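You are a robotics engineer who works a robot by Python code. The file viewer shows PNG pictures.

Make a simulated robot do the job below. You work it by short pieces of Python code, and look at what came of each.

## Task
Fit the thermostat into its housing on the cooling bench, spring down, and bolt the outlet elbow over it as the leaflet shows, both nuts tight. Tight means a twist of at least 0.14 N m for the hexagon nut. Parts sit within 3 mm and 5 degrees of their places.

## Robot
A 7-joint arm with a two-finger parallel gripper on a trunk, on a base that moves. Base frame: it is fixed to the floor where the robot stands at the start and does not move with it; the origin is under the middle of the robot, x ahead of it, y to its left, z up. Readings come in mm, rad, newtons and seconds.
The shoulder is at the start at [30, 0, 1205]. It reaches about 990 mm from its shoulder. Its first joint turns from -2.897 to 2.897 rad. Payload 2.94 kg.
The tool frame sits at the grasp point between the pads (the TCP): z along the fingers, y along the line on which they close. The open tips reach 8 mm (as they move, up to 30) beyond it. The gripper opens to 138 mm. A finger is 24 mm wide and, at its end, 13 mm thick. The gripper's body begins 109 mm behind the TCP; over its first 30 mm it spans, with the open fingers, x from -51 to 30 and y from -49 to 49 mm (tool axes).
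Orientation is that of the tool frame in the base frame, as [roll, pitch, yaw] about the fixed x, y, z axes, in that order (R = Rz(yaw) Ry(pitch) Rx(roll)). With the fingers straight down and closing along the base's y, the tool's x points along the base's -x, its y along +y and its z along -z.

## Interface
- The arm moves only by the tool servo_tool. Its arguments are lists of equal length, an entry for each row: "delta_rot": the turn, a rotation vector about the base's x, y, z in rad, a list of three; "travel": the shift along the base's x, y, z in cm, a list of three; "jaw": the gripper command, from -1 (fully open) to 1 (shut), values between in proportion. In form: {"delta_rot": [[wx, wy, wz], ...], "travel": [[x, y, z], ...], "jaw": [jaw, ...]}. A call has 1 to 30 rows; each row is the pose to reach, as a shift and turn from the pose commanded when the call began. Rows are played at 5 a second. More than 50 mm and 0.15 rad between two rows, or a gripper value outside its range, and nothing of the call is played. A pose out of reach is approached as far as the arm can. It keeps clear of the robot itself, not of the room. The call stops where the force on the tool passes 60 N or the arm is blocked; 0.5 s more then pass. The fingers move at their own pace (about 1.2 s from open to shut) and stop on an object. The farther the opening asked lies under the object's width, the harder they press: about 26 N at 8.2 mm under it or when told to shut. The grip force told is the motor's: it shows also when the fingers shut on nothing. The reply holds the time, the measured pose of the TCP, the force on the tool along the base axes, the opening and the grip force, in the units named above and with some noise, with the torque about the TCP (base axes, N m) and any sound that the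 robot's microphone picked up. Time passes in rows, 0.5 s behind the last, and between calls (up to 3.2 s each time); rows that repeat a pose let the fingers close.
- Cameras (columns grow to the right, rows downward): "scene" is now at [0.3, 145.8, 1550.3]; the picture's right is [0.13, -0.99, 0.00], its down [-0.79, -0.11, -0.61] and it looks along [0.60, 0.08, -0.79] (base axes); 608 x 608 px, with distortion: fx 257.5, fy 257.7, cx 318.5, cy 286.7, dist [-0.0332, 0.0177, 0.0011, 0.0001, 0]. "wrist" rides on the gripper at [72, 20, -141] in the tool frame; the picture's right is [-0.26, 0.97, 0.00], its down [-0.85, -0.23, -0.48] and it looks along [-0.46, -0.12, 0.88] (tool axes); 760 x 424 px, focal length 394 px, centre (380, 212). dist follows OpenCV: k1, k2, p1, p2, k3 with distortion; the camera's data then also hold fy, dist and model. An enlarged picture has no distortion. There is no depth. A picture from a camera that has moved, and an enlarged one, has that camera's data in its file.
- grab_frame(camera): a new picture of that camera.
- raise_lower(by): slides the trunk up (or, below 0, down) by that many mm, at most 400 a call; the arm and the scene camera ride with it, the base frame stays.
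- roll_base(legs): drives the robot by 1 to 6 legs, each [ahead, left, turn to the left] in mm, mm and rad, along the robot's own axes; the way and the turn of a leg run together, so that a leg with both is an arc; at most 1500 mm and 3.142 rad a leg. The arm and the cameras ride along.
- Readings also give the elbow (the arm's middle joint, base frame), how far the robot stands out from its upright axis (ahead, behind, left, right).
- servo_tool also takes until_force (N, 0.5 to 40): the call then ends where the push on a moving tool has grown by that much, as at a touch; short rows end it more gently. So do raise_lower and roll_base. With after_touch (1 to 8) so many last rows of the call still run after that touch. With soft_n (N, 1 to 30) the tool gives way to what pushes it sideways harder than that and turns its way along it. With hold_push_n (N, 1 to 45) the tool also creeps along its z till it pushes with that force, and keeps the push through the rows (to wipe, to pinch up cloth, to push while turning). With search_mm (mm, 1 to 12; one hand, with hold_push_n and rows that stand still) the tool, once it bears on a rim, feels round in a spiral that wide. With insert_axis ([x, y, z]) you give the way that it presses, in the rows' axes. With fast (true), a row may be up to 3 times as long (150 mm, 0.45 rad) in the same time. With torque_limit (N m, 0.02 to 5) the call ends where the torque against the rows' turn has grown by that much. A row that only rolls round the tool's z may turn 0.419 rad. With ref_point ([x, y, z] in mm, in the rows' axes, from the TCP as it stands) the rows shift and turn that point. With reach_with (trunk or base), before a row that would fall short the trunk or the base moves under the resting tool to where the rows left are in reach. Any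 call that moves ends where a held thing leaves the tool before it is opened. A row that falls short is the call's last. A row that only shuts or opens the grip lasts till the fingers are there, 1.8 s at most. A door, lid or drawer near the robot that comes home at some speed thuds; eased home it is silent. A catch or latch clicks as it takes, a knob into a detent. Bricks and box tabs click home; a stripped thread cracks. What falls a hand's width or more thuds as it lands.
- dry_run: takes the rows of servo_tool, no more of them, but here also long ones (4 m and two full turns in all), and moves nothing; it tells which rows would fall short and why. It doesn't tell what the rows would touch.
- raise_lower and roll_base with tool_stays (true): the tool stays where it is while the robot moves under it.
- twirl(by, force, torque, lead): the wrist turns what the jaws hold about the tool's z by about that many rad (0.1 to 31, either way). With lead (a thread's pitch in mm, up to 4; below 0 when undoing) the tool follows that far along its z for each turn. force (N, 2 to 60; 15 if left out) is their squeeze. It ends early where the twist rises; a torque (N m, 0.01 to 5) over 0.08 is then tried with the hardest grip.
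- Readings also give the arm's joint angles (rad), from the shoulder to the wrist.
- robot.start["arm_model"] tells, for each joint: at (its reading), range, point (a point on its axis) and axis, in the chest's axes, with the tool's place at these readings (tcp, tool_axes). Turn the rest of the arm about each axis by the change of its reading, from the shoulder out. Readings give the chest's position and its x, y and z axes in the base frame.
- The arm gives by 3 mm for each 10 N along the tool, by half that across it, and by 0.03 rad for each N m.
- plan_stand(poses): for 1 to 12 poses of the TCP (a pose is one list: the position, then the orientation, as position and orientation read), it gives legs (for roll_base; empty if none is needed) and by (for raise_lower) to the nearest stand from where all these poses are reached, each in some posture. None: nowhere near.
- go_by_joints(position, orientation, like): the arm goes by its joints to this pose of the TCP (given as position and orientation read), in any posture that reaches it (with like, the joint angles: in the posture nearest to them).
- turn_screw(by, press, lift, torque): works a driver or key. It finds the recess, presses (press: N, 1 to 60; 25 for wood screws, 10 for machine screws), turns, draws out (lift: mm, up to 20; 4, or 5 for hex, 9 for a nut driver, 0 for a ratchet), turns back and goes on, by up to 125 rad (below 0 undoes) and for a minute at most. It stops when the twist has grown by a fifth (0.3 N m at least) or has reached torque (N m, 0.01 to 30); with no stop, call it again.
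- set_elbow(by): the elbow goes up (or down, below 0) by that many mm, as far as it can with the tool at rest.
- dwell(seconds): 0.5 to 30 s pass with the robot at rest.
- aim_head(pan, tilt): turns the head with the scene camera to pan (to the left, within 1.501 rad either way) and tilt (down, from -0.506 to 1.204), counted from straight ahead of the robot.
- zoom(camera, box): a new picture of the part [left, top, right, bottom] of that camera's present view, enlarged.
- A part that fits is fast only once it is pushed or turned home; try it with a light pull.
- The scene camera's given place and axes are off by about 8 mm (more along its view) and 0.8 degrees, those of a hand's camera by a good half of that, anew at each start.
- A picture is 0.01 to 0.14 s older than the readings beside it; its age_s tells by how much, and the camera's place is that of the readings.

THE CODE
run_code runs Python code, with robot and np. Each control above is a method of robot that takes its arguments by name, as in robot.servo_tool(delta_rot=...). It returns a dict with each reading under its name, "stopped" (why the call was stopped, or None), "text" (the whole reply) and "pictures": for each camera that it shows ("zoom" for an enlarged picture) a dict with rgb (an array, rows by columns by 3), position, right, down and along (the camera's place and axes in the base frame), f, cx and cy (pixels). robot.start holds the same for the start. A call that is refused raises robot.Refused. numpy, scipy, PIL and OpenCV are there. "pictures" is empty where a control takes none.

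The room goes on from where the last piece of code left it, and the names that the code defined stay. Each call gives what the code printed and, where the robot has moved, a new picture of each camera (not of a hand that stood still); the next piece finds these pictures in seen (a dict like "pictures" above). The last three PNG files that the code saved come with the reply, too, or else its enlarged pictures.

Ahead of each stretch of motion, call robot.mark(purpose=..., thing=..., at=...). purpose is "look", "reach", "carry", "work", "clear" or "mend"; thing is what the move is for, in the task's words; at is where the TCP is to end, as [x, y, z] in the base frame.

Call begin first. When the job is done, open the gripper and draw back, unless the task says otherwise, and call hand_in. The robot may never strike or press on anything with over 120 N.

Request:
begin()

```text
The code runs in /workdir/runs/start0.
time: 0.0
position: [384.5, -201.1, 1151.5]
orientation: [3.14, 0.001, 3.14]
contact_force: [0.0, -0.2, 1.3]
torque: [-0.01, -0.02, 0.01]
opening: 138.0
grip_force: 0.0
joint angles: [0.131, 0.143, -0.421, 1.929, 0.066, 1.084, -0.578]
elbow: [107.7, -21.5, 1556.1]
trunk travel left (down, up): [-425.0, 29.0]
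robot x, y, heading: [1.0, -1.8, -0.005]
stands out: [434.0, 283.0, 283.0, 293.0]
chest position: [0.3, -0.7, 1203.9]
chest axes: [[1.0, 0.0, 0.0], [0.0, 1.0, 0.0], [0.0, 0.0, 1.0]]
head pan, tilt: [0.133, 0.916]
at 0 s; pictures: scene, wrist
```

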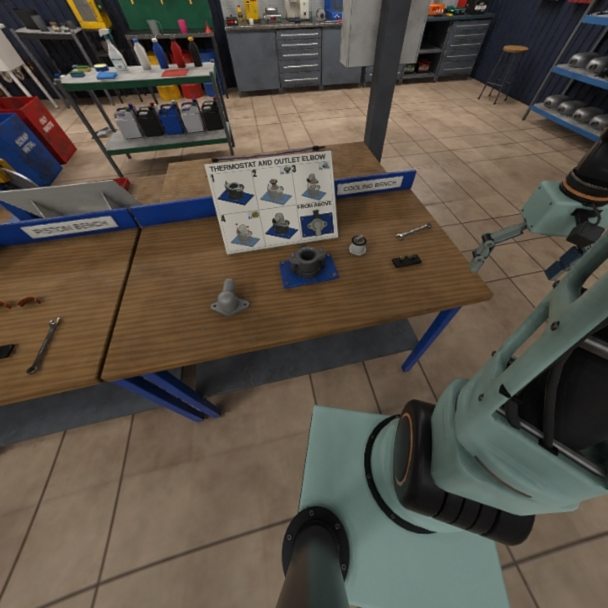

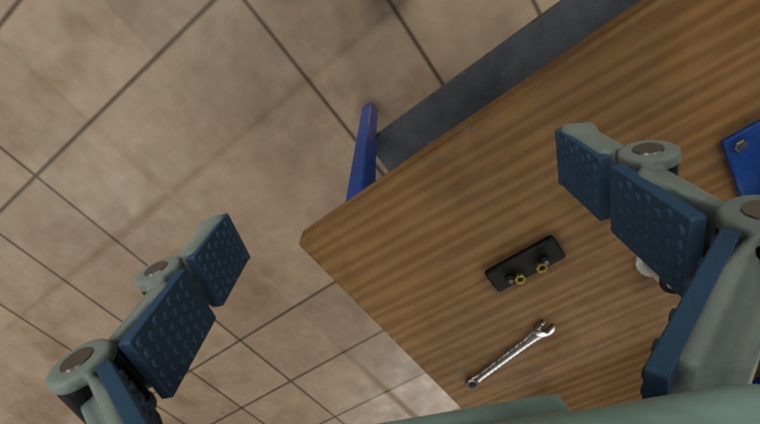

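```python
from PIL import Image
print(robot.start.keys())
print(robot.start['arm_model'])
def sv(p,name):
    Image.fromarray(p['rgb']).save(name)
z=robot.zoom(camera='scene',box=[200,135,345,265]); p=z['pictures']['zoom']; sv(p,'a.png'); print({k:v for k,v in p.items() if k!='rgb'},p['rgb'].shape)
z=robot.zoom(camera='scene',box=[270,210,390,310]); sv(z['pictures']['zoom'],'b.png')
z=robot.zoom(camera='scene',box=[340,200,450,290]); sv(z['pictures']['zoom'],'c.png')
```

```text
dict_keys(['stopped', 'text', 'time', 'position', 'orientation', 'contact_force', 'torque', 'opening', 'grip_force', 'joint angles', 'elbow', 'trunk travel left (down, up)', 'robot x, y, heading', 'stands out', 'chest position', 'chest axes', 'head pan, tilt', 'pictures', 'arm_model'])
{'at': [0.13055, 0.14242, -0.42045, 1.92807, 0.0658, 1.0842, -0.57805], 'range': [[-2.86234, 2.86234], [-1.46608, 2.05949], [-2.56563, 2.56563], [0.03491, 2.56563], [-2.86234, 2.86234], [-2.00713, 2.00713], [-3.00197, 3.00197]], 'point': [[30.0, 0.0, -140.0], [30.0, 0.0, 0.0], [45.2, -2.0, 106.9], [109.5, -24.5, 351.9], [207.0, -85.4, 329.7], [383.2, -200.4, 218.4], [383.2, -200.4, 148.4]], 'axis': [[0.0, 0.0, -1.0], [0.1302, 0.9915, 0.0], [0.1408, -0.0185, 0.9899], [0.5194, 0.8525, -0.0579], [0.7404, -0.4829, -0.4676], [0.5463, 0.8376, 0.0001], [0.0001, 0.0001, -1.0]], 'slides': [False, False, False, False, False, False, False], 'tcp': [383.3, -200.4, -53.6], 'tool_axes': [[-1.0, -0.0001, -0.0001], [-0.0001, 1.0, 0.0001], [0.0001, 0.0001, -1.0]]}
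{'position': array([3.0000e-01, 1.4580e+02, 1.5503e+03]), 'right': array([ 0.1331, -0.9911,  0.    ]), 'down': array([-0.7862, -0.1056, -0.6089]), 'along': array([ 0.6035,  0.081 , -0.7933]), 'f': 1064.9, 'cx': 497.1, 'cy': 667.2, 'age_s': 0.12} (608, 608, 3)
at 0 s; pictures: a.png, b.png, c.png
```

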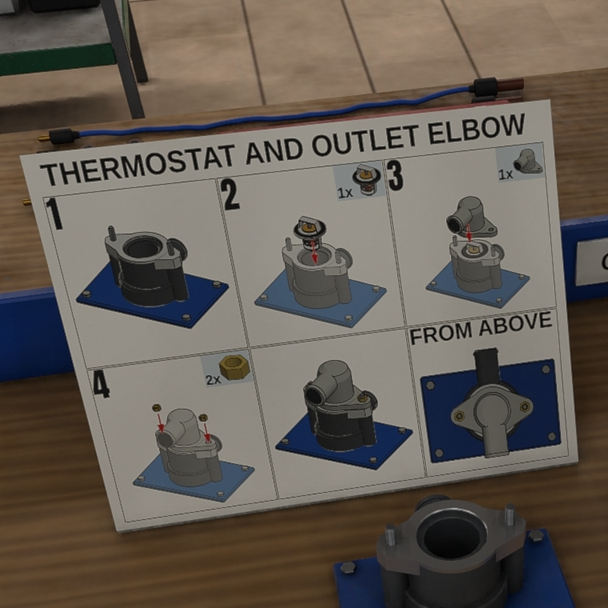

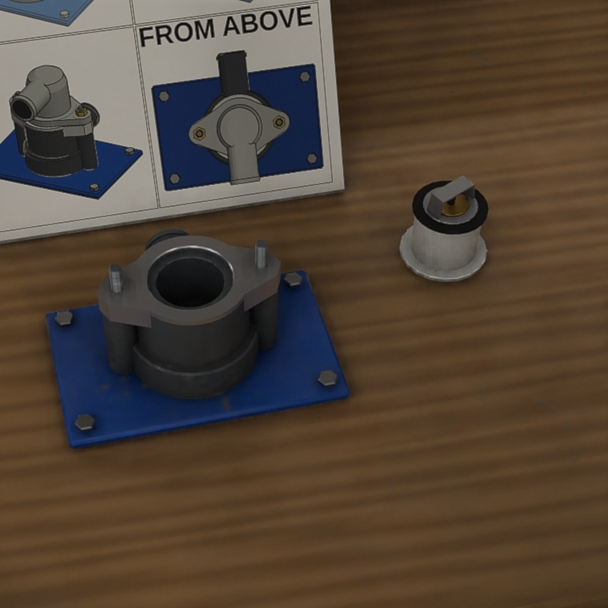

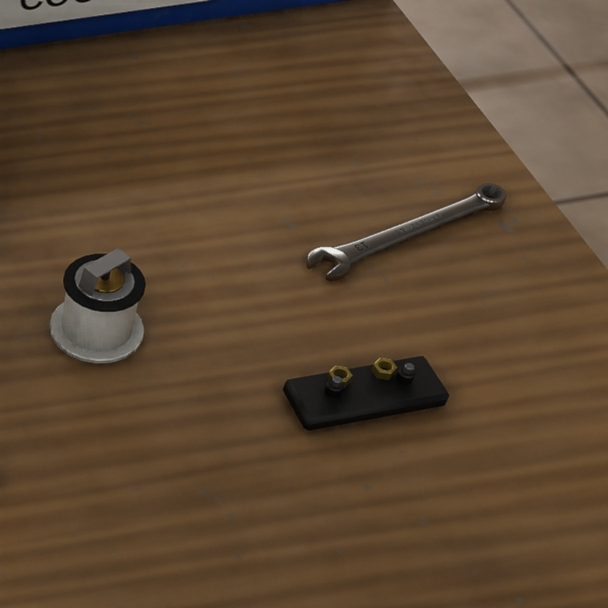

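```python
Z={}
def zm(name,cam,box,save=True):
    z=robot.zoom(camera=cam,box=box); p=z['pictures']['zoom']; Z[name]=p
    if save: sv(p,name+'.png')
    return p
zm('l1','scene',[250,160,300,210]); zm('l2','scene',[290,160,340,210]); zm('l3','scene',[290,198,340,248])
```

```text
at 0 s; pictures: l1.png, l2.png, l3.png
```

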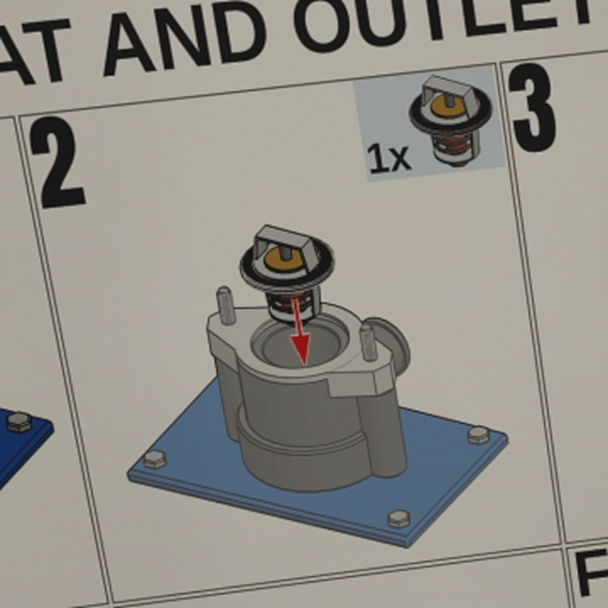

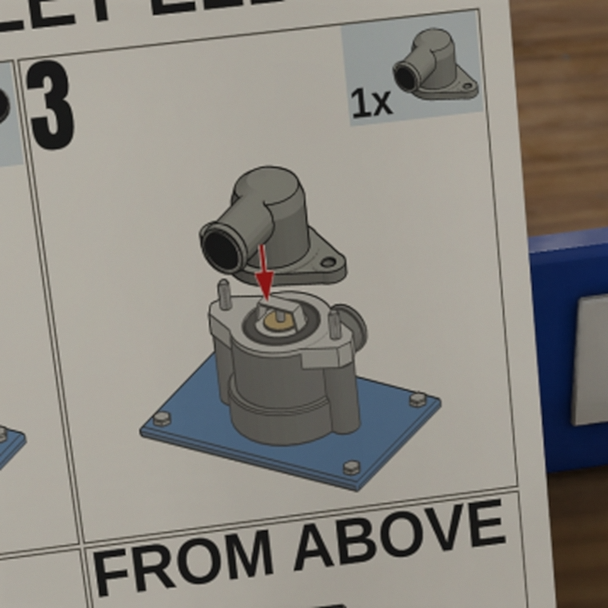

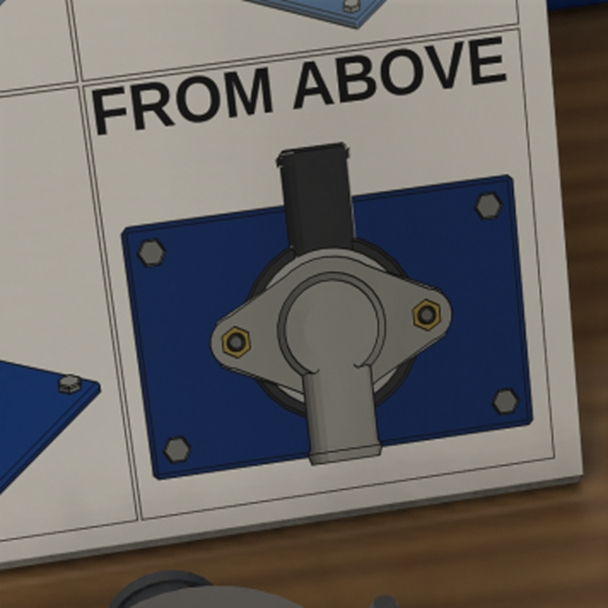

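```python
zm('nuts','scene',[385,240,429,284]); zm('th','scene',[338,224,380,266]); zm('el','scene',[203,270,257,324])
```

```text
at 0 s; pictures: nuts.png, th.png, el.png
```

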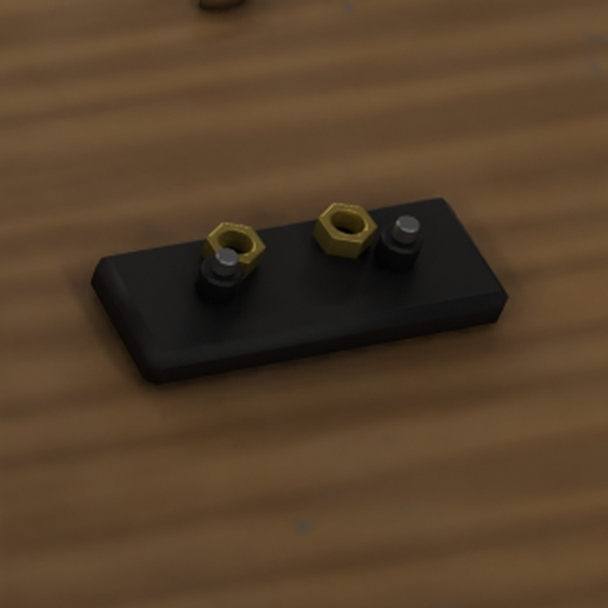

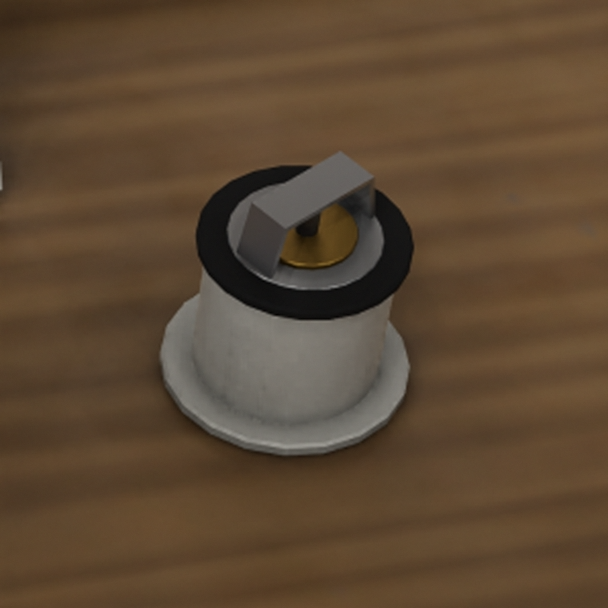

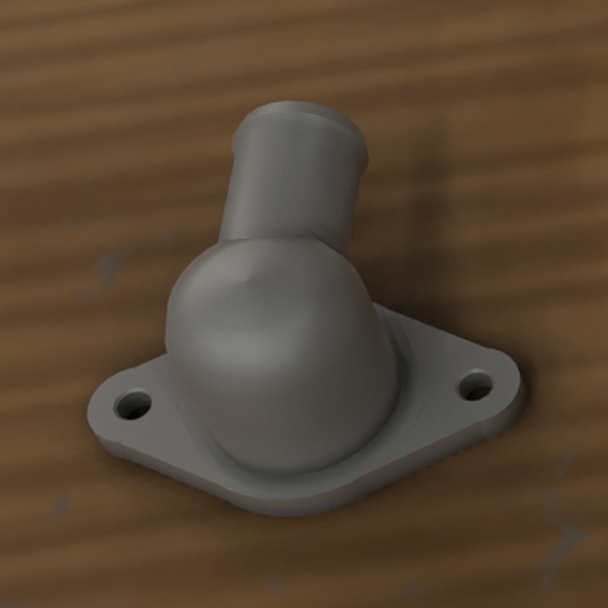

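```python
zm('ho','scene',[275,232,345,302]); zm('wn','wrist',[475,220,585,310]); zm('l4','scene',[218,205,268,255])
for k in ('wrist','scene'):
    print({a:b for a,b in robot.start['pictures'][k].items() if a!='rgb'})
```

```text
{'position': array([ 312.1, -181.1, 1293.5]), 'right': array([ 2.606e-01,  9.654e-01, -2.000e-04]), 'down': array([ 0.8492, -0.2292,  0.4759]), 'along': array([ 0.4594, -0.1242, -0.8795]), 'f': 394.5, 'cx': 380.0, 'cy': 212.0, 'age_s': 0.129}
{'position': array([3.0000e-01, 1.4580e+02, 1.5503e+03]), 'right': array([ 0.1331, -0.9911,  0.    ]), 'down': array([-0.7862, -0.1056, -0.6089]), 'along': array([ 0.6035,  0.081 , -0.7933]), 'f': 257.5, 'cx': 318.5, 'cy': 286.7, 'fy': 257.7, 'dist': array([-0.0332,  0.0177,  0.0011,  0.0001,  0.    ]), 'model': 'radial', 'age_s': 0.12}
at 0 s; pictures: ho.png, wn.png, l4.png
```

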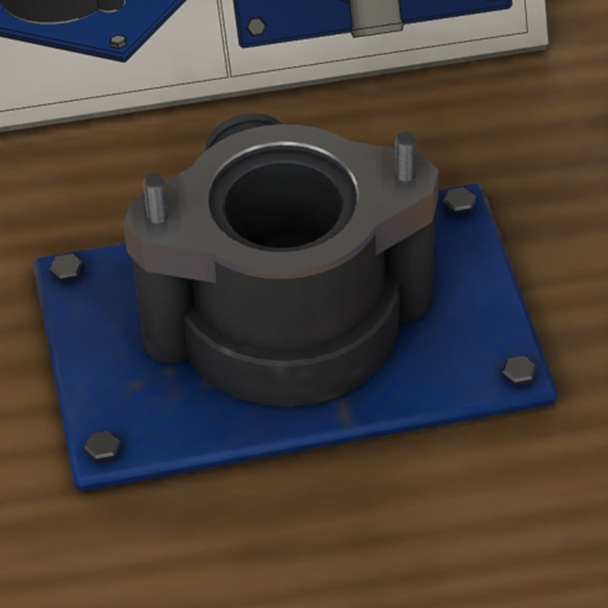

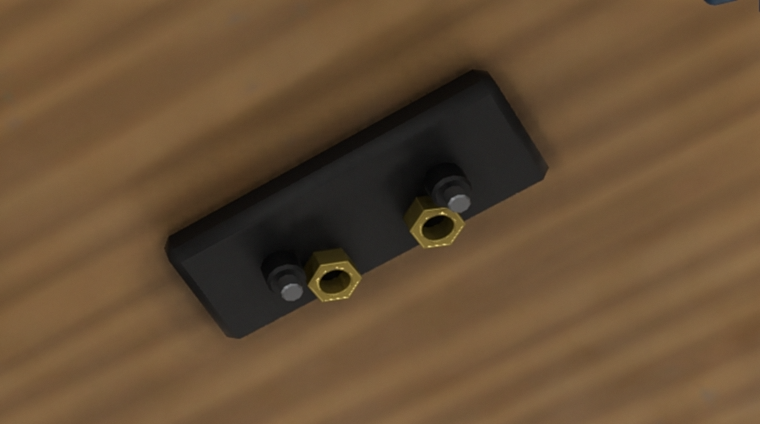

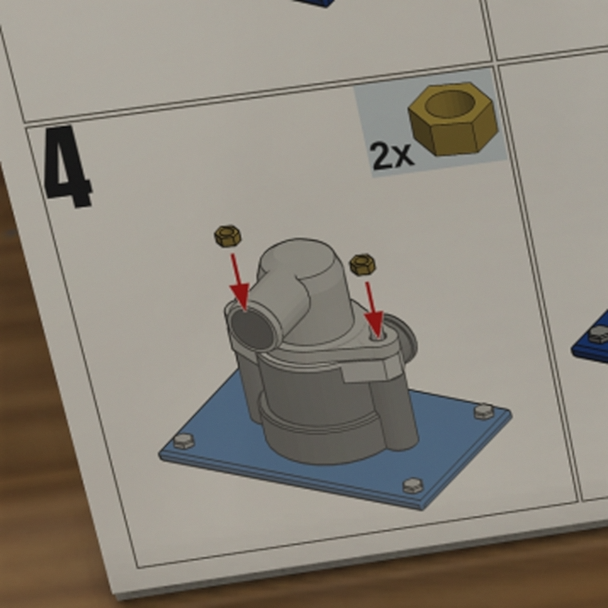

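```python
import cv2
from scipy.spatial.transform import Rotation as Rot
np.set_printoptions(precision=3,suppress=True,linewidth=150)
def ray(p,u,v):
    if 'dist' in p and p.get('dist') is not None:
        K=np.array([[p['f'],0,p['cx']],[0,p.get('fy',p['f']),p['cy']],[0,0,1]])
        x,y=cv2.undistortPoints(np.array([[[u,v]]],float),K,np.array(p['dist']))[0,0]
    else:
        x,y=(u-p['cx'])/p['f'],(v-p['cy'])/p['f']
    d=x*np.array(p['right'])+y*np.array(p['down'])+np.array(p['along'])
    return np.array(p['position'],float),d/np.linalg.norm(d)
def onz(p,u,v,z):
    o,d=ray(p,u,v); return o+d*(z-o[2])/d[2]
def tri(*obs):
    A=np.zeros((3,3));b=np.zeros(3);rs=[]
    for p,u,v in obs:
        o,d=ray(p,u,v);M=np.eye(3)-np.outer(d,d);A+=M;b+=M@o;rs.append((o,M))
    X=np.linalg.solve(A,b)
    return X,[round(float(np.linalg.norm(M@(X-o))),2) for o,M in rs]
def proj(p,X):
    d=np.array(X,float)-p['position']; zc=d@p['along']
    return np.array([p['cx']+p['f']*(d@p['right'])/zc,p['cy']+p['f']*(d@p['down'])/zc])
n,w=Z['nuts'],Z['wn']
print('nutL',tri((n,234,241),(w,436,227)))
print('nutR',tri((n,346,220),(w,334,279)))
print('pegL',tri((n,226,259),(w,459,202)))
print('pegR',tri((n,407,224),(w,292,292)))
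print('c1',tri((n,153,381),(w,481,69)))
print('c2',tri((n,498,322),(w,166,242)))
print('c3',tri((n,443,198),(w,237,338)))
print('c4',tri((n,103,258),(w,546,177)))
S=robot.start['pictures']['scene'];W=robot.start['pictures']['wrist']
print('table corner',tri((S,492,294),(W,302,237)))
print('spanner ring',tri((S,429,225),(W,472,383)))
zm('wsp','wrist',[455,305,575,400]);zm('wth','wrist',[620,110,760,310]); zm('sp','scene',[390,210,436,256])
```

```text
nutL (array([656.568, -61.475, 896.71 ]), [6.66, 6.66])
nutR (array([665.631, -89.705, 898.633]), [6.91, 6.91])
pegL (array([644.148, -57.133, 902.973]), [6.24, 6.24])
pegR (array([ 660.582, -102.598,  905.055]), [6.21, 6.21])
c1 (array([618.142, -42.633, 883.844]), [6.16, 6.16])
c2 (array([ 650.096, -130.335,  885.405]), [5.2, 5.2])
c3 (array([ 682.631, -116.887,  894.003]), [6.34, 6.34])
c4 (array([653.358, -29.967, 889.611]), [6.53, 6.53])
table corner (array([ 522.249, -324.996,  915.185]), [5.25, 5.25])
spanner ring (array([ 857.125, -180.158,  889.983]), [7.64, 7.64])
at 0 s; pictures: wsp.png, wth.png, sp.png
```

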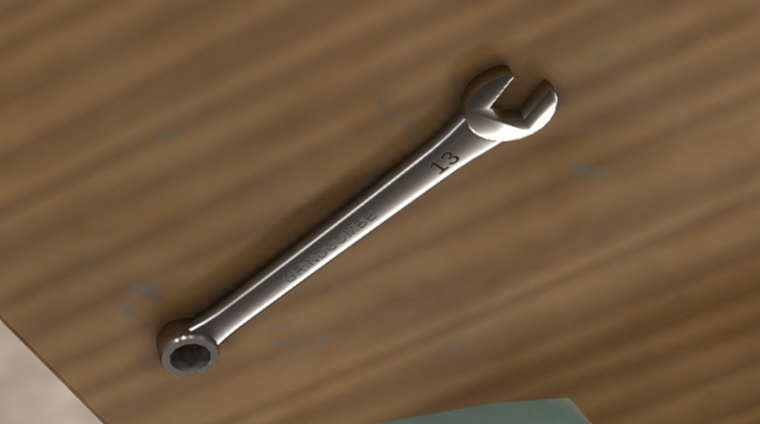

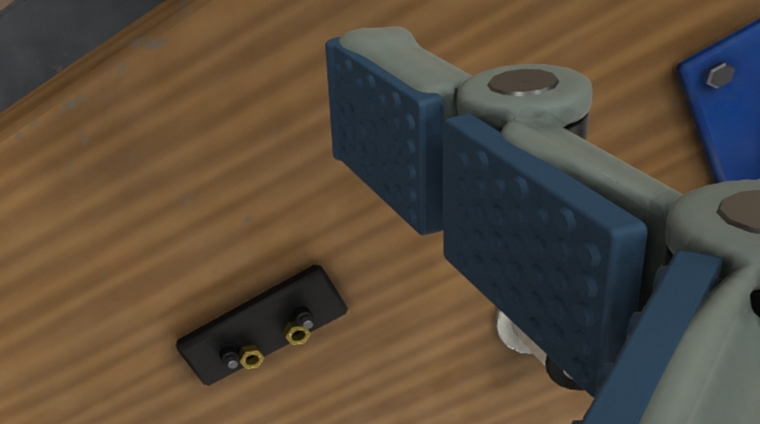

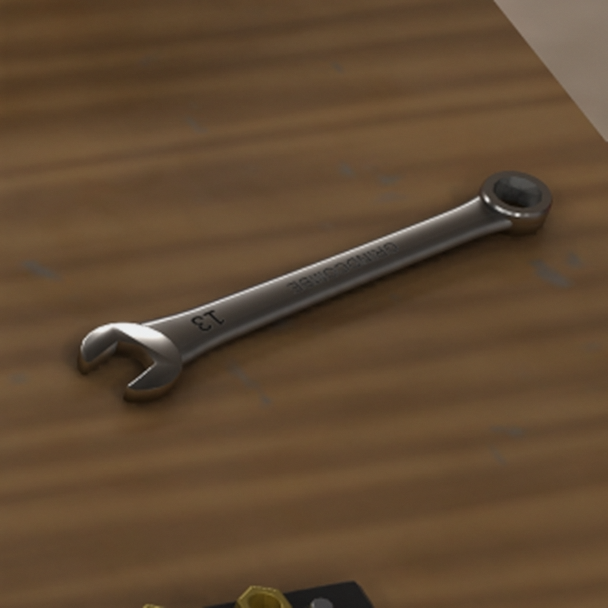

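```python
zt=883
h,t,e=Z['ho'],Z['th'],Z['el']
for nm,uv in dict(bl=(79,490),br=(556,402),tr=(478,185),tl=(35,260)).items(): print('plate',nm,onz(h,*uv,zt+4))
for nm,uv in dict(bl=(102,444),br=(519,368),tr=(460,198),tl=(66,265)).items(): print('bolt',nm,onz(h,*uv,zt+10))
for z in (940,950,960,970):
    a,b=onz(h,156,219,z),onz(h,404,177,z); print(z,'stud bases',a,b,(a+b)/2,np.linalg.norm(a-b), 'bore',onz(h,284,196,z), np.linalg.norm(onz(h,210,203,z)-onz(h,358,190,z)))
print('plate centre',np.mean([onz(h,*uv,zt+10) for uv in [(102,444),(519,368),(460,198),(66,265)]],0))
a,b=onz(e,132,405,zt+8),onz(e,475,385,zt+8);print('elbow holes',a,b,(a+b)/2,np.linalg.norm(a-b))
print('cup base',onz(t,285,362,zt+3),np.linalg.norm(onz(t,161,362,zt+3)-onz(t,410,368,zt+3)))
for z in (915,920,925,930): print(z,onz(t,305,241,z),np.linalg.norm(onz(t,197,236,z)-onz(t,413,247,z)))
for z in (935,940,945): print(z,[onz(t,*uv,z) for uv in [(251,201),(281,229),(375,177),(341,152)]])
for uv in [(100,378),(492,294),(414,190),(140,228)]: print('bench',onz(S,*uv,zt))
L=robot.zoom(camera='scene',box=[200,135,345,265])['pictures']['zoom']
print('leaflet bottom',onz(L,117,531,zt),onz(L,579,466,zt))
```

```text
plate bl [483.221 323.075 887.   ]
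plate br [549.208 150.448 887.   ]
plate tr [661.407 192.547 887.   ]
plate tl [595.274 365.692 887.   ]
bolt bl [501.228 317.548 893.   ]
bolt br [559.254 165.982 893.   ]
bolt tr [647.011 198.653 893.   ]
bolt tl [588.877 350.791 893.   ]
940 stud bases [574.473 307.55  940.   ] [609.08  217.441 940.   ] [591.777 262.496 940.   ] 96.52649290619087 bore [592.891 261.513 940.   ] 56.67599040004427
950 stud bases [565.065 304.9   950.   ] [599.105 216.267 950.   ] [582.085 260.583 950.   ] 94.94486923084773 bore [583.181 259.617 950.   ] 55.7473325203123
960 stud bases [555.657 302.25  960.   ] [589.13  215.093 960.   ] [572.393 258.671 960.   ] 93.36324555550465 bore [573.471 257.721 960.   ] 54.8186746405803
970 stud bases [546.249 299.599 970.   ] [579.154 213.919 970.   ] [562.702 256.759 970.   ] 91.78162188016152 bore [563.762 255.825 970.   ] 53.890016760848276
plate centre [574.093 258.244 893.   ]
elbow holes [385.629 518.872 891.   ] [404.491 427.738 891.   ] [395.06  473.305 891.   ] 93.06527969788513
cup base [697.699  94.133 886.   ] 63.21475728458011
915 [711.157  93.186 915.   ] 53.902562123741596
920 [705.563  93.601 920.   ] 53.478332923964
925 [699.968  94.015 925.   ] 53.054103724186405
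930 [694.373  94.429 930.   ] 52.62987452440881
935 [array([701.407, 108.504, 935.   ]), array([692.289, 100.796, 935.   ]), array([714.235,  78.607, 935.   ]), array([722.37 ,  87.209, 935.   ])]
940 [array([695.709, 108.807, 940.   ]), array([686.666, 101.161, 940.   ]), array([708.433,  79.153, 940.   ]), array([716.503,  87.685, 940.   ])]
945 [array([690.012, 109.11 , 945.   ]), array([681.042, 101.527, 945.   ]), array([702.632,  79.699, 945.   ]), array([710.635,  88.161, 945.   ])]
bench [136.743 737.386 883.   ]
bench [ 553.69  -346.113  883.   ]
bench [1128.46  -150.461  883.   ]
bench [708.162 966.158 883.   ]
leaflet bottom [612.685 563.912 883.   ] [750.267 170.128 883.   ]
at 0 s; pictures: 017_zoom.png
```

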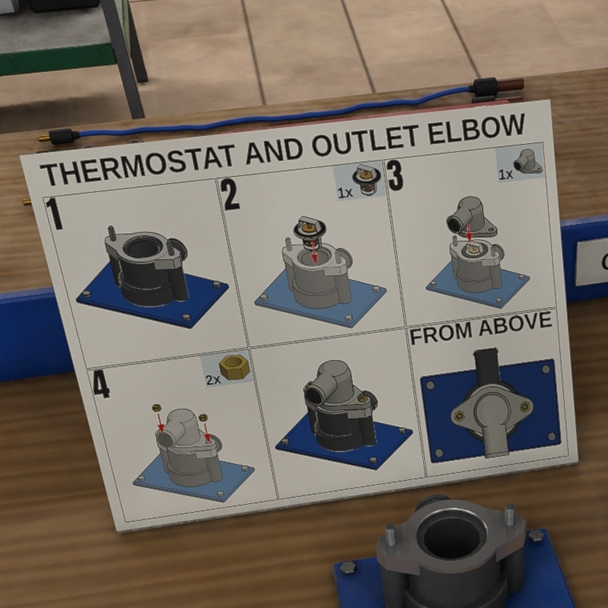

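```python
def Rof(o): return Rot.from_euler('xyz',o).as_matrix()
st=robot.start
R0=Rof(st['orientation']);P0=np.array(st['position'])
def tool_ray(p,u,v,P,R):
    o,d=ray(p,u,v); return R.T@(o-P),R.T@d
for uv in [(328,42),(333,156),(424,232),(421,97),(447,122),(444,256),(615,238),(597,395)]:
    o,d=tool_ray(Z['wth'],*uv,P0,R0); print(uv,o+d*(69-o[1])/d[1])
print(o)
zm('lf','wrist',[30,190,290,424]); zm('rf','wrist',[540,100,760,424])
zm('arm','scene',[450,130,608,300])
```

```text
(328, 42) [17.382 69.    -6.68 ]
(333, 156) [-4.29  69.    -5.947]
(424, 232) [ -1.112  69.    -38.854]
(421, 97) [ 19.478  69.    -38.122]
(447, 122) [ 18.608  69.    -44.738]
(444, 256) [ -1.76   69.    -44.382]
(615, 238) [ 19.265  69.    -74.824]
(597, 395) [  0.112  69.    -75.005]
[  72.29    20.111 -142.041]
at 0 s; pictures: lf.png, rf.png, arm.png
```

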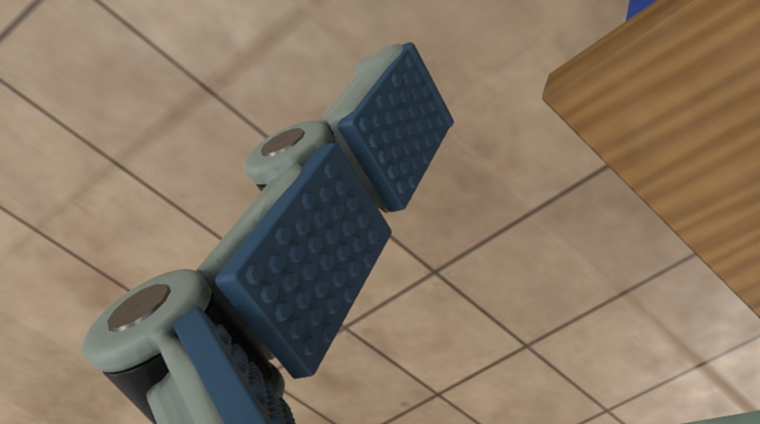

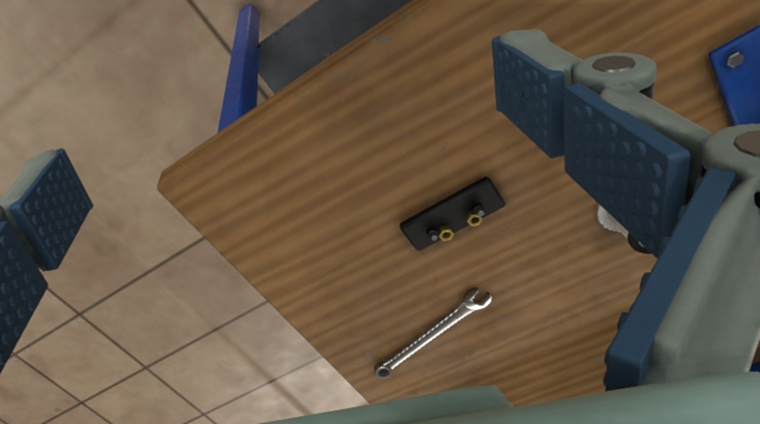

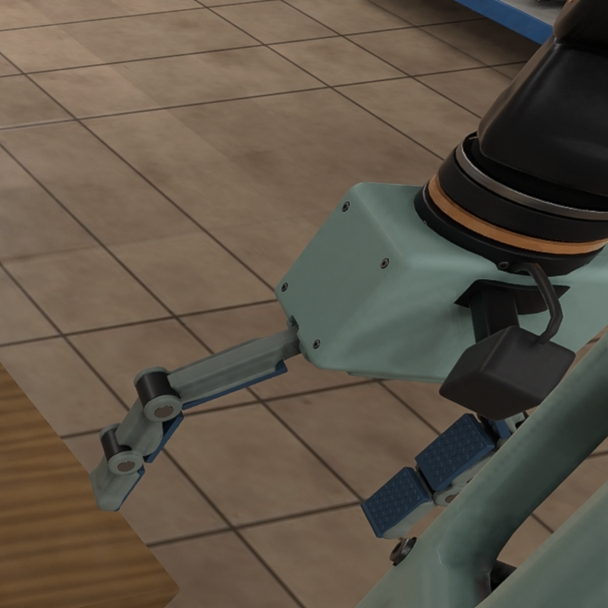

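```python
for uv in [(413,44),(453,122),(402,208),(353,123),(336,146),(391,232),(310,373),(238,281)]:
    o,d=tool_ray(Z['lf'],*uv,P0,R0); print(uv,o+d*(-69-o[1])/d[1],o+d*(-74-o[1])/d[1])
def Rdown(psi): # psi: heading of the hand (tool -x), 0 = start
    return Rot.from_euler('z',psi,degrees=True).as_matrix()@np.diag([-1.,1,-1])
def ori(R): return Rot.from_matrix(R).as_euler('xyz').tolist()
poses=[[698,94,960]+ori(Rdown(-46)),[698,94,1060]+ori(Rdown(-46)),[574,258,990]+ori(Rdown(-69)),[395,473,930]+ori(Rdown(12)),[574,258,1000]+ori(Rdown(-159)),[657,-61,915]+ori(Rdown(0)),[665,-90,915]+ori(Rdown(60))]
print(robot.plan_stand(poses=poses))
def dry(P,R,Pc=None,Rc=None):
    Pc=P0 if Pc is None else Pc; Rc=R0 if Rc is None else Rc
    return robot.dry_run(delta_rot=[Rot.from_matrix(R@Rc.T).as_rotvec().tolist()],travel=[((np.array(P)-Pc)/10).tolist()],jaw=[-1])
for p in poses[:4]+poses[5:]:
    print(p,dry(p[:3],Rof(p[3:]))['text'])
```

```text
(413, 44) [  7.247 -69.     14.641] [  3.598 -74.     23.433]
(453, 122) [-17.181 -69.     14.583] [-22.201 -74.     23.371]
(402, 208) [-15.159 -69.    -21.112] [-20.065 -74.    -14.327]
(353, 123) [  8.027 -69.    -20.641] [  4.422 -74.    -13.829]
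(336, 146) [  8.118 -69.    -28.584] [  4.517 -74.    -22.218]
(391, 232) [-15.535 -69.    -28.162] [-20.463 -74.    -21.772]
(310, 373) [-13.891 -69.    -63.117] [-18.727 -74.    -58.689]
(238, 281) [  8.252 -69.    -63.039] [  4.658 -74.    -58.606]
{'stopped': None, 'text': 'legs: [[150.0, 0.0, 0.0]]\nby: 0.0', 'legs': [[150.0, 0.0, 0.0]], 'by': 0.0, 'pictures': {}}
[698, 94, 960, 3.141592653589793, 0.0, 2.3387411976724017] every row is in reach
[698, 94, 1060, 3.141592653589793, 0.0, 2.3387411976724017] every row is in reach
[574, 258, 990, 3.141592653589793, 0.0, 1.937315469713706] every row is in reach
[395, 473, 930, 3.1415926535897927, 0.0, -2.9321531433504737] every row is in reach
[657, -61, 915, 3.141592653589793, 0.0, 3.141592653589793] every row is in reach
[665, -90, 915, -3.141592653589793, 0.0, -2.0943951023931957] every row is in reach
at 0 s; pictures: scene, wrist
```

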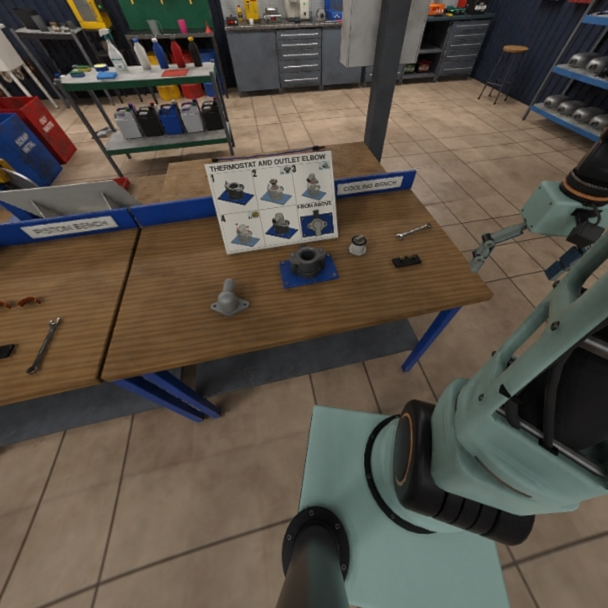

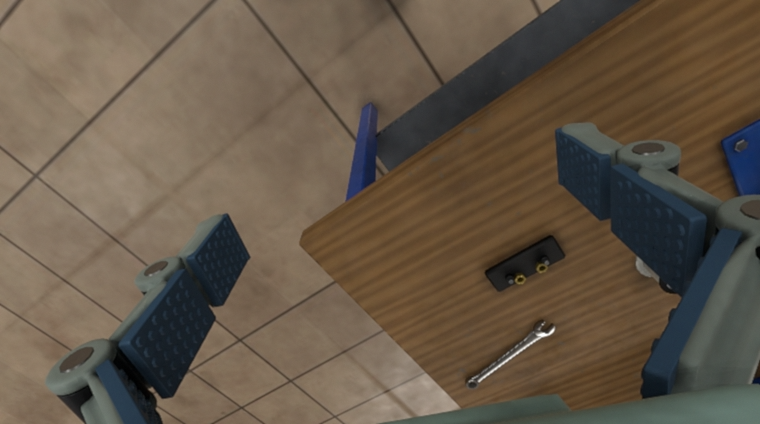

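```python
cur={'P':P0.copy(),'R':Rdown(0),'open':138.}   # commanded pose
last=st
def jawof(o): return float(np.clip(1-2*o/138,-1,1))
def meas(r=None):
    r=last if r is None else r
    return np.array(r['position'],float),Rof(r['orientation'])
def psi_of(R): return np.degrees(np.arctan2(-R[1,0],-R[0,0]))
def show(r):
    P,R=meas(r)
    print('t',r['time'],'P',P,'psi %.2f'%psi_of(R),'zax',R[:,2],'F',r['contact_force'],'T',r['torque'],'open',r['opening'],'grip',r['grip_force'],'stop',r['stopped'],'q',r['joint angles'])
def rows_to(way,vmax=40,wmax=0.125,ease=True,nmin=2):
    """way: list of (P,R,opening); smooth path through them from the commanded pose"""
    Ps=[cur['P']]+[np.array(w[0],float) for w in way]; Rs=[cur['R']]+[w[1] for w in way]; Os=[cur['open']]+[w[2] for w in way]
    rv=[Rot.from_matrix(Rs[i+1]@Rs[i].T).as_rotvec() for i in range(len(way))]
    L=np.array([max(np.linalg.norm(Ps[i+1]-Ps[i])/vmax,np.linalg.norm(rv[i])/wmax,1e-3) for i in range(len(way))])
    cs=np.r_[0,np.cumsum(L)]; T=cs[-1]
    n=max(nmin,int(np.ceil(T+(2 if ease else 0))))
    if ease and n>=4:
        v=np.ones(n); v[0]=v[-1]=0.33; v[1]=v[-2]=0.7
    else: v=np.ones(n)
    s=np.cumsum(v)/v.sum()*T
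    out=[]
    for x in s:
        i=min(np.searchsorted(cs,x-1e-9)-1,len(way)-1); i=max(i,0); f=(x-cs[i])/L[i]
        out.append((Ps[i]+f*(Ps[i+1]-Ps[i]),Rot.from_rotvec(rv[i]*f).as_matrix()@Rs[i],Os[i]+f*(Os[i+1]-Os[i])))
    return out
def args(rows):
    return dict(delta_rot=[Rot.from_matrix(R@cur['R'].T).as_rotvec().tolist() for P,R,o in rows],travel=[((P-cur['P'])/10).tolist() for P,R,o in rows],jaw=[jawof(o) for P,R,o in rows])
def play(rows,quiet=False,**kw):
    global last
    r=robot.servo_tool(**args(rows),**kw); last=r
    if r['stopped'] or kw.get('hold_push_n') or kw.get('soft_n'):
        cur['P'],cur['R']=meas(r); cur['open']=rows[-1][2]
        print(r['text'])
    else:
        cur['P'],cur['R'],cur['open']=rows[-1][0].copy(),rows[-1][1].copy(),rows[-1][2]
    if not quiet: show(r)
    return r
def go(P,R,o=None,**kw):
    k={a:kw.pop(a) for a in ('vmax','wmax','ease','nmin') if a in kw}
    return play(rows_to([(P,R,cur['open'] if o is None else o)],**k),**kw)
V={}
def snap(name):
    r=robot.grab_frame(camera='wrist'); p=dict(r['pictures']['wrist']); 
    V[name]=p; p['read']={k:v for k,v in r.items() if k not in('pictures',)}; p['cmd']=(cur['P'].copy(),cur['R'].copy()); p['last']={k:v for k,v in last.items() if k!='pictures'}
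    return p
V['v0']=dict(W); V['v0']['last']={k:v for k,v in st.items() if k!='pictures'}; V['v0']['cmd']=(P0.copy(),Rdown(0))
# keep a few enlarged views of this stand for calibration
for nm,b in dict(v0a=[380,100,760,312],v0b=[380,212,760,424]).items(): zm(nm,'wrist',b,save=False)
robot.mark(purpose='reach',thing='thermostat',at=[698,94,960])
r=go([550,-60,1110],Rdown(60),80)
print(r['text'])
p=snap('v1'); print(p['read'].keys(), p['position'])
```

```text
t 3.0 P [ 549.6  -58.6 1111.2] psi 60.08 zax [ 0.001  0.002 -1.   ] F [0.3, 0.6, 0.3] T [-0.01, 0.0, 0.0] open 80.1 grip 0.3 stop None q [0.028, 0.478, -0.119, 1.564, 0.063, 1.105, -1.208]
time: 3.0
position: [549.6, -58.6, 1111.2]
orientation: [3.142, 0.002, -2.093]
contact_force: [0.3, 0.6, 0.3]
torque: [-0.01, 0.0, 0.0]
opening: 80.1
grip_force: 0.3
joint angles: [0.028, 0.478, -0.119, 1.564, 0.063, 1.105, -1.208]
elbow: [227.0, -8.5, 1510.6]
joints allow a turn about the tool's z of: [4.887, -2.618]
trunk travel left (down, up): [-425.0, 29.0]
robot x, y, heading: [1.0, -1.8, -0.005]
stands out: [607.0, 283.0, 283.0, 283.0]
chest position: [0.3, -0.7, 1203.9]
chest axes: [[1.0, 0.0, 0.0], [0.0, 1.0, 0.0], [0.0, 0.0, 1.0]]
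head pan, tilt: [0.133, 0.916]
dict_keys(['stopped', 'text', 'taken']) [ 496.2 -112.9 1251.9]
at 3 s; pictures: scene, wrist, 029_zoom.png, 030_zoom.png
```

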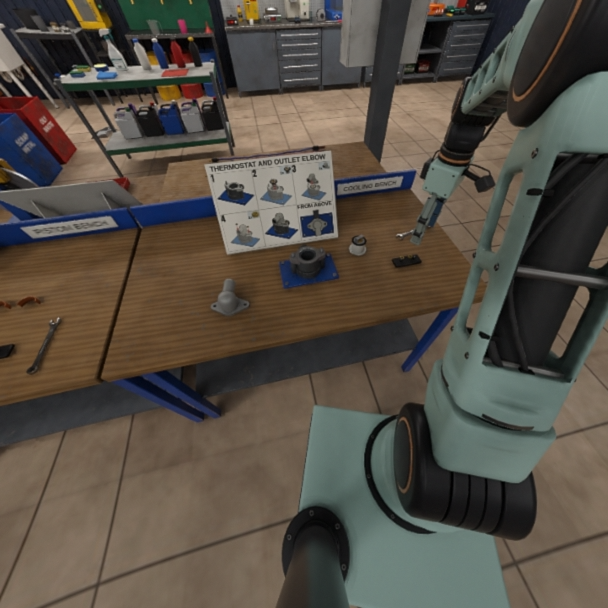

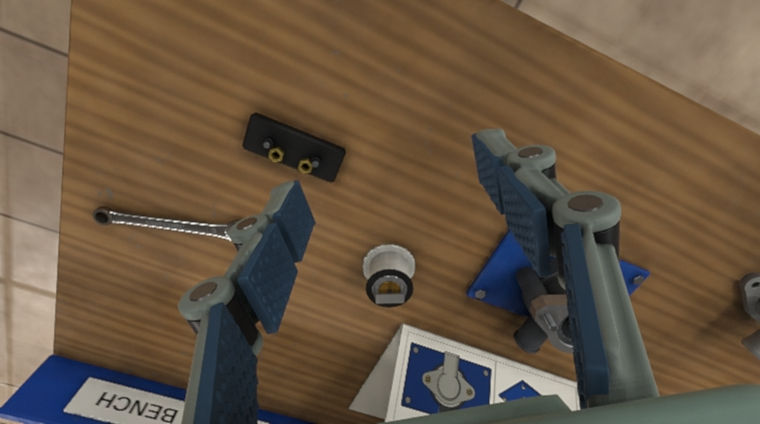

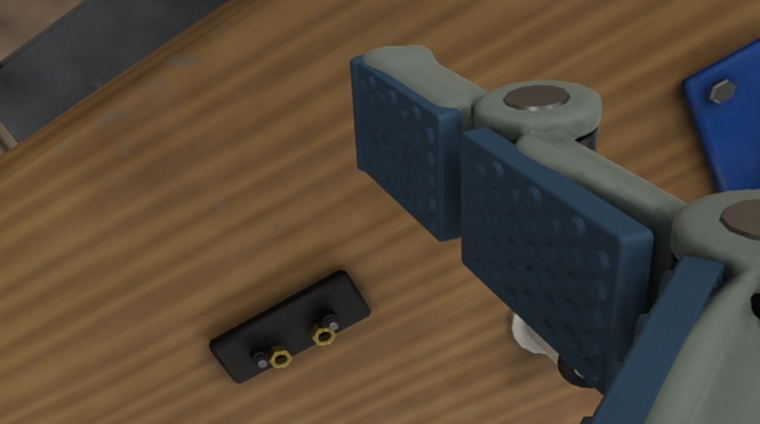

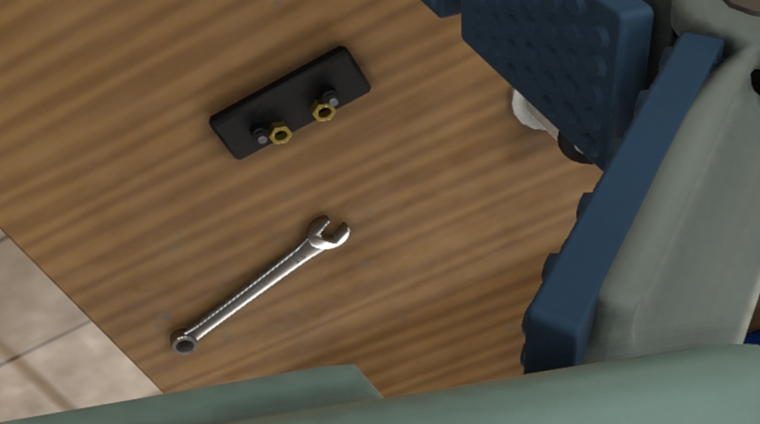

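```python
for i in range(4):
    p=robot.grab_frame(camera='wrist')['pictures']['wrist']; print(p['position'],p['right'],p['down'],p['along'],p['f'])
zm('v1n','wrist',[232,105,359,190]); zm('v1t','wrist',[325,238,452,313]); zm('v1h','wrist',[455,235,670,360])
zm('v1s','wrist',[80,180,250,270],save=False);zm('v1l','wrist',[380,315,560,415],save=False)
for k in ('v1n','v1t','v1h'): print({a:b for a,b in Z[k].items() if a!='rgb'})
```

```text
[ 496.2 -112.9 1251.9] [-0.705  0.71   0.002] [0.624 0.618 0.478] [ 0.338  0.338 -0.878] 394.5
[ 496.2 -112.9 1251.9] [-0.705  0.71   0.002] [0.624 0.618 0.478] [ 0.338  0.338 -0.878] 394.5
[ 496.2 -112.9 1251.9] [-0.705  0.71   0.002] [0.624 0.618 0.478] [ 0.338  0.338 -0.878] 394.5
[ 496.2 -112.9 1251.9] [-0.705  0.71   0.002] [0.624 0.618 0.478] [ 0.338  0.338 -0.878] 394.5
{'position': array([ 496.2, -112.9, 1251.9]), 'right': array([-0.705,  0.71 ,  0.002]), 'down': array([0.624, 0.618, 0.478]), 'along': array([ 0.338,  0.338, -0.878]), 'f': 1968.0, 'cx': 801.5, 'cy': 533.7, 'age_s': 0.124}
{'position': array([ 496.2, -112.9, 1251.9]), 'right': array([-0.705,  0.71 ,  0.002]), 'down': array([0.624, 0.618, 0.478]), 'along': array([ 0.338,  0.338, -0.878]), 'f': 2230.4, 'cx': 331.9, 'cy': -147.0, 'age_s': 0.124}
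{'position': array([ 496.2, -112.9, 1251.9]), 'right': array([-0.705,  0.71 ,  0.002]), 'down': array([0.624, 0.618, 0.478]), 'along': array([ 0.338,  0.338, -0.878]), 'f': 1338.2, 'cx': -239.0, 'cy': -78.0, 'age_s': 0.124}
at 3 s; pictures: v1n.png, v1t.png, v1h.png
```

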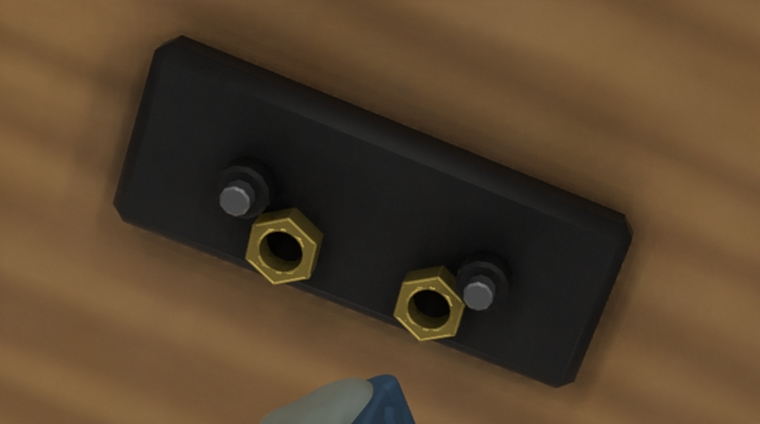

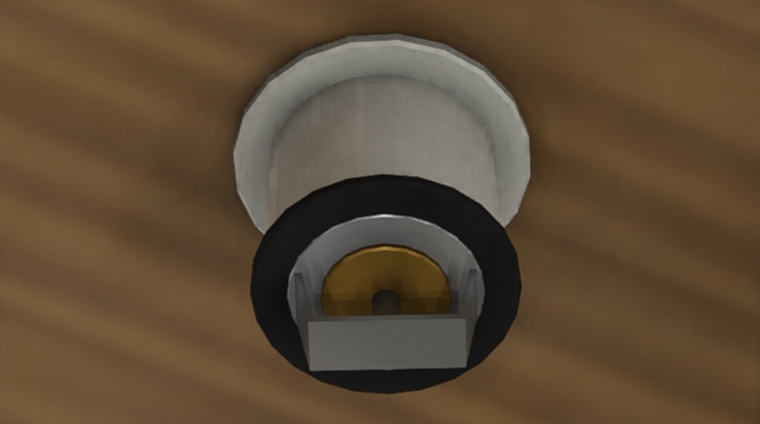

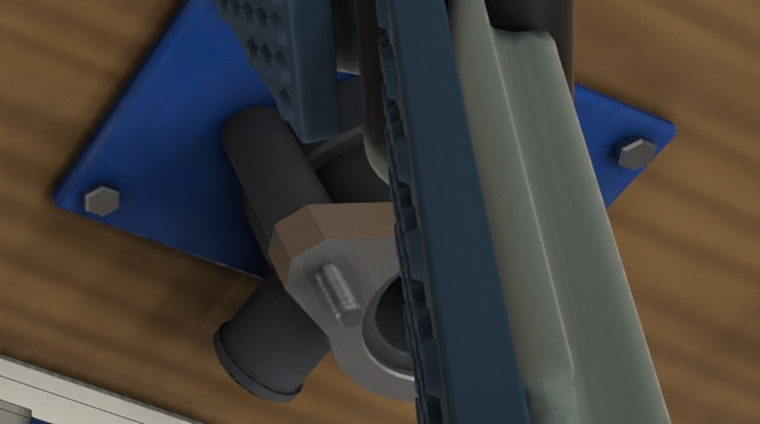

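```python
for k in ('v0','v1'):
    P,R=meas(V[k]['last']); print(R.T@(V[k]['position']-P),R.T@V[k]['right'],R.T@V[k]['along'])
print('nutL',tri((Z['wn'],436,227),(Z['v1n'],427,310)),tri((Z['nuts'],234,241),(Z['v1n'],427,310)))
print('bridge',tri((Z['th'],312,190),(Z['v1t'],387,343)))
r=go([668,52,1040],Rdown(115),40)
snap('v2');
```

```text
[  72.29    20.111 -142.041] [-0.259  0.966  0.002] [-0.459 -0.125  0.88 ]
[  73.417   19.141 -140.855] [-0.263  0.965 -0.002] [-0.46  -0.124  0.879]
nutL (array([650.343, -62.577, 893.68 ]), [0.7, 0.7]) (array([646.453, -60.276, 910.992]), [5.21, 5.21])
bridge (array([687.375,  91.031, 942.594]), [8.38, 8.38])
t 5.6 P [ 668.5   54.5 1039.8] psi 115.03 zax [ 0.001 -0.003 -1.   ] F [0.0, 0.1, -0.5] T [0.01, -0.02, 0.0] open 39.9 grip 0.1 stop None q [-0.028, 0.892, 0.115, 1.045, -0.099, 1.21, -1.871]
at 6 s; pictures: scene, wrist
```

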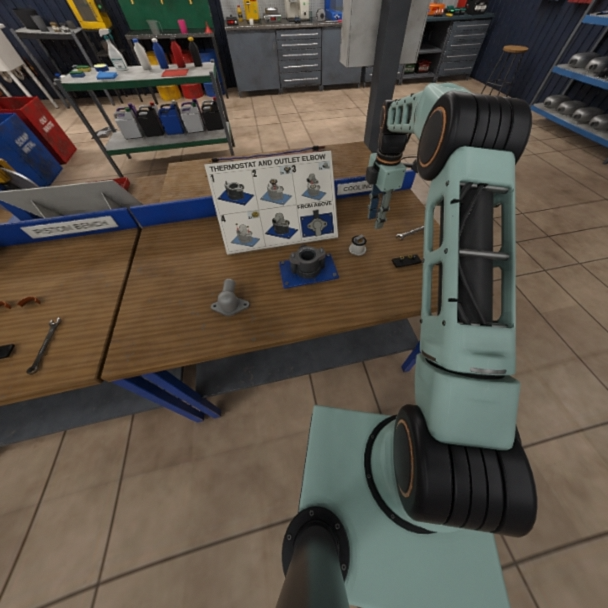

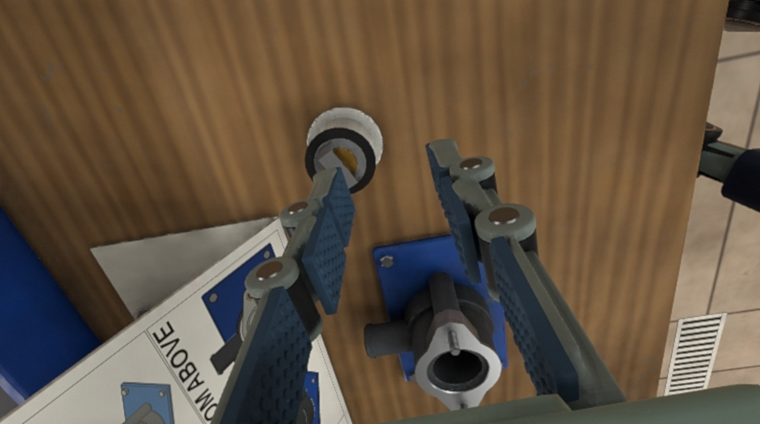

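```python
P,R=meas(); p=V['v2']; print(R.T@(p['position']-P), cur['R'].T@(p['position']-cur['P']))
zm('v2t','wrist',[270,100,440,195]); zm('v2h','wrist',[345,300,545,412]); zm('v2f','wrist',[290,125,540,265])
zm('v2b','wrist',[360,230,480,297],save=False)
```

```text
[  73.561   19.55  -142.868] [  71.086   17.921 -142.9  ]
at 6 s; pictures: v2t.png, v2h.png, v2f.png
```

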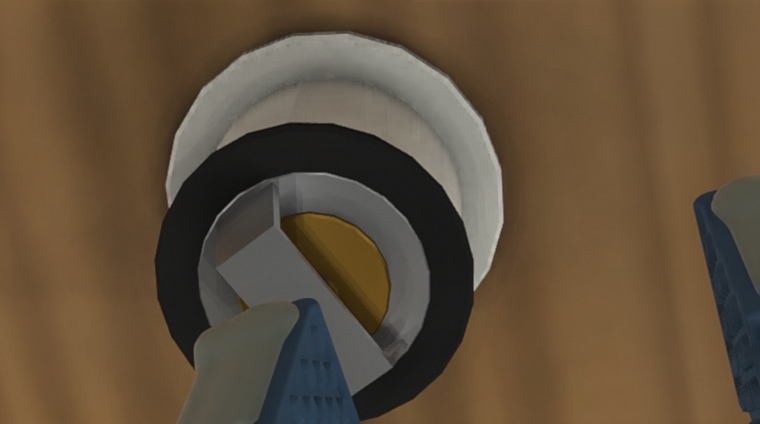

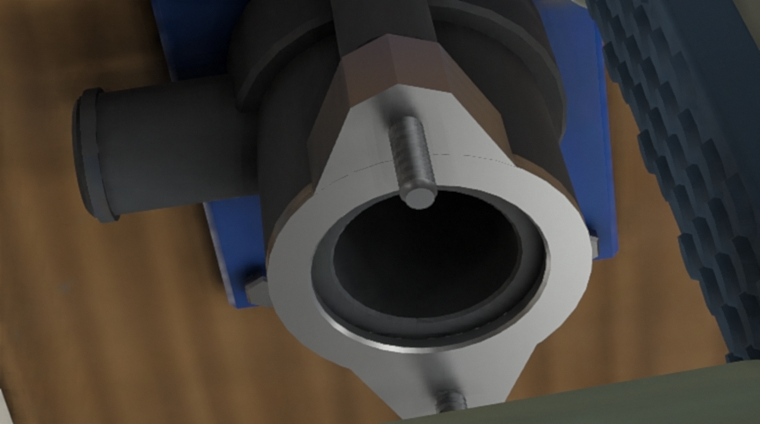

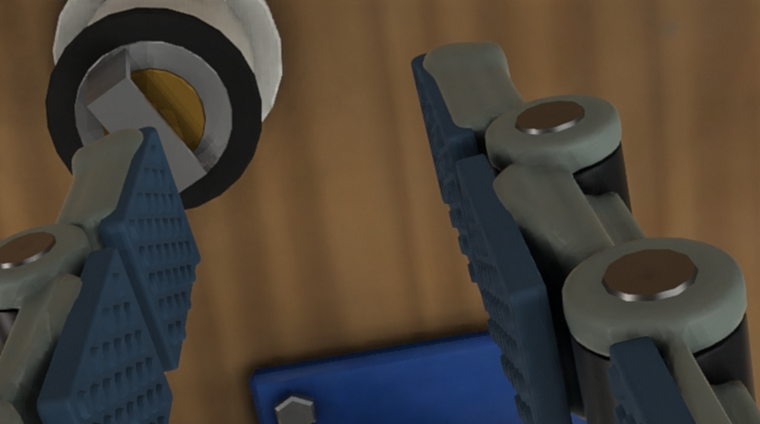

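```python
sv(Z['v2b'],'a.png'); sv(Z['v1s'],'b.png')
zm('v2k','wrist',[225,140,555,324],save=False); 
im=np.vstack([cv2.resize(V[k]['rgb'][100:424,30:760],None,fx=1.5,fy=1.5,interpolation=cv2.INTER_CUBIC) for k in ('v0','v1','v2')])
# disc centres by colour
def discs(p,seeds,rad=40):
    img=p['rgb'].astype(float); out=[]
    for (u,v) in seeds:
        c=img[v-1:v+2,u-1:u+2].reshape(-1,3).mean(0)
        ch=(img[...,0]-img[...,1])/(img.sum(2)+1); c0=(c[0]-c[1])/(c.sum()+1)
        m=(ch>c0*0.4).astype(np.uint8); n,lab=cv2.connectedComponents(m,connectivity=4)
        ys,xs=np.nonzero(lab==lab[v,u]); out.append((round(xs.mean(),2),round(ys.mean(),2),len(xs)))
    return out
print(discs(V['v0'],[(155,268),(77,358),(648,149),(745,208)]))
print(discs(V['v1'],[(246,223),(203,291),(530,153),(584,202)]))
print(discs(V['v2'],[(298,207),(270,269),(472,162),(503,215)]))
sv(Z['v2k'],'c.png')
```

```text
[(np.float64(155.6), np.float64(267.14), 151), (np.float64(75.96), np.float64(358.39), 377), (np.float64(647.81), np.float64(147.73), 246), (np.float64(751.32), np.float64(208.56), 273)]
[(np.float64(370.28), np.float64(173.21), 236758), (np.float64(202.65), np.float64(290.24), 274), (np.float64(367.92), np.float64(174.57), 240193), (np.float64(584.43), np.float64(202.33), 401)]
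[(np.float64(398.59), np.float64(151.14), 200896), (np.float64(268.93), np.float64(268.92), 275), (np.float64(399.73), np.float64(151.15), 201687), (np.float64(503.3), np.float64(214.38), 328)]
at 6 s; pictures: a.png, b.png, c.png
```

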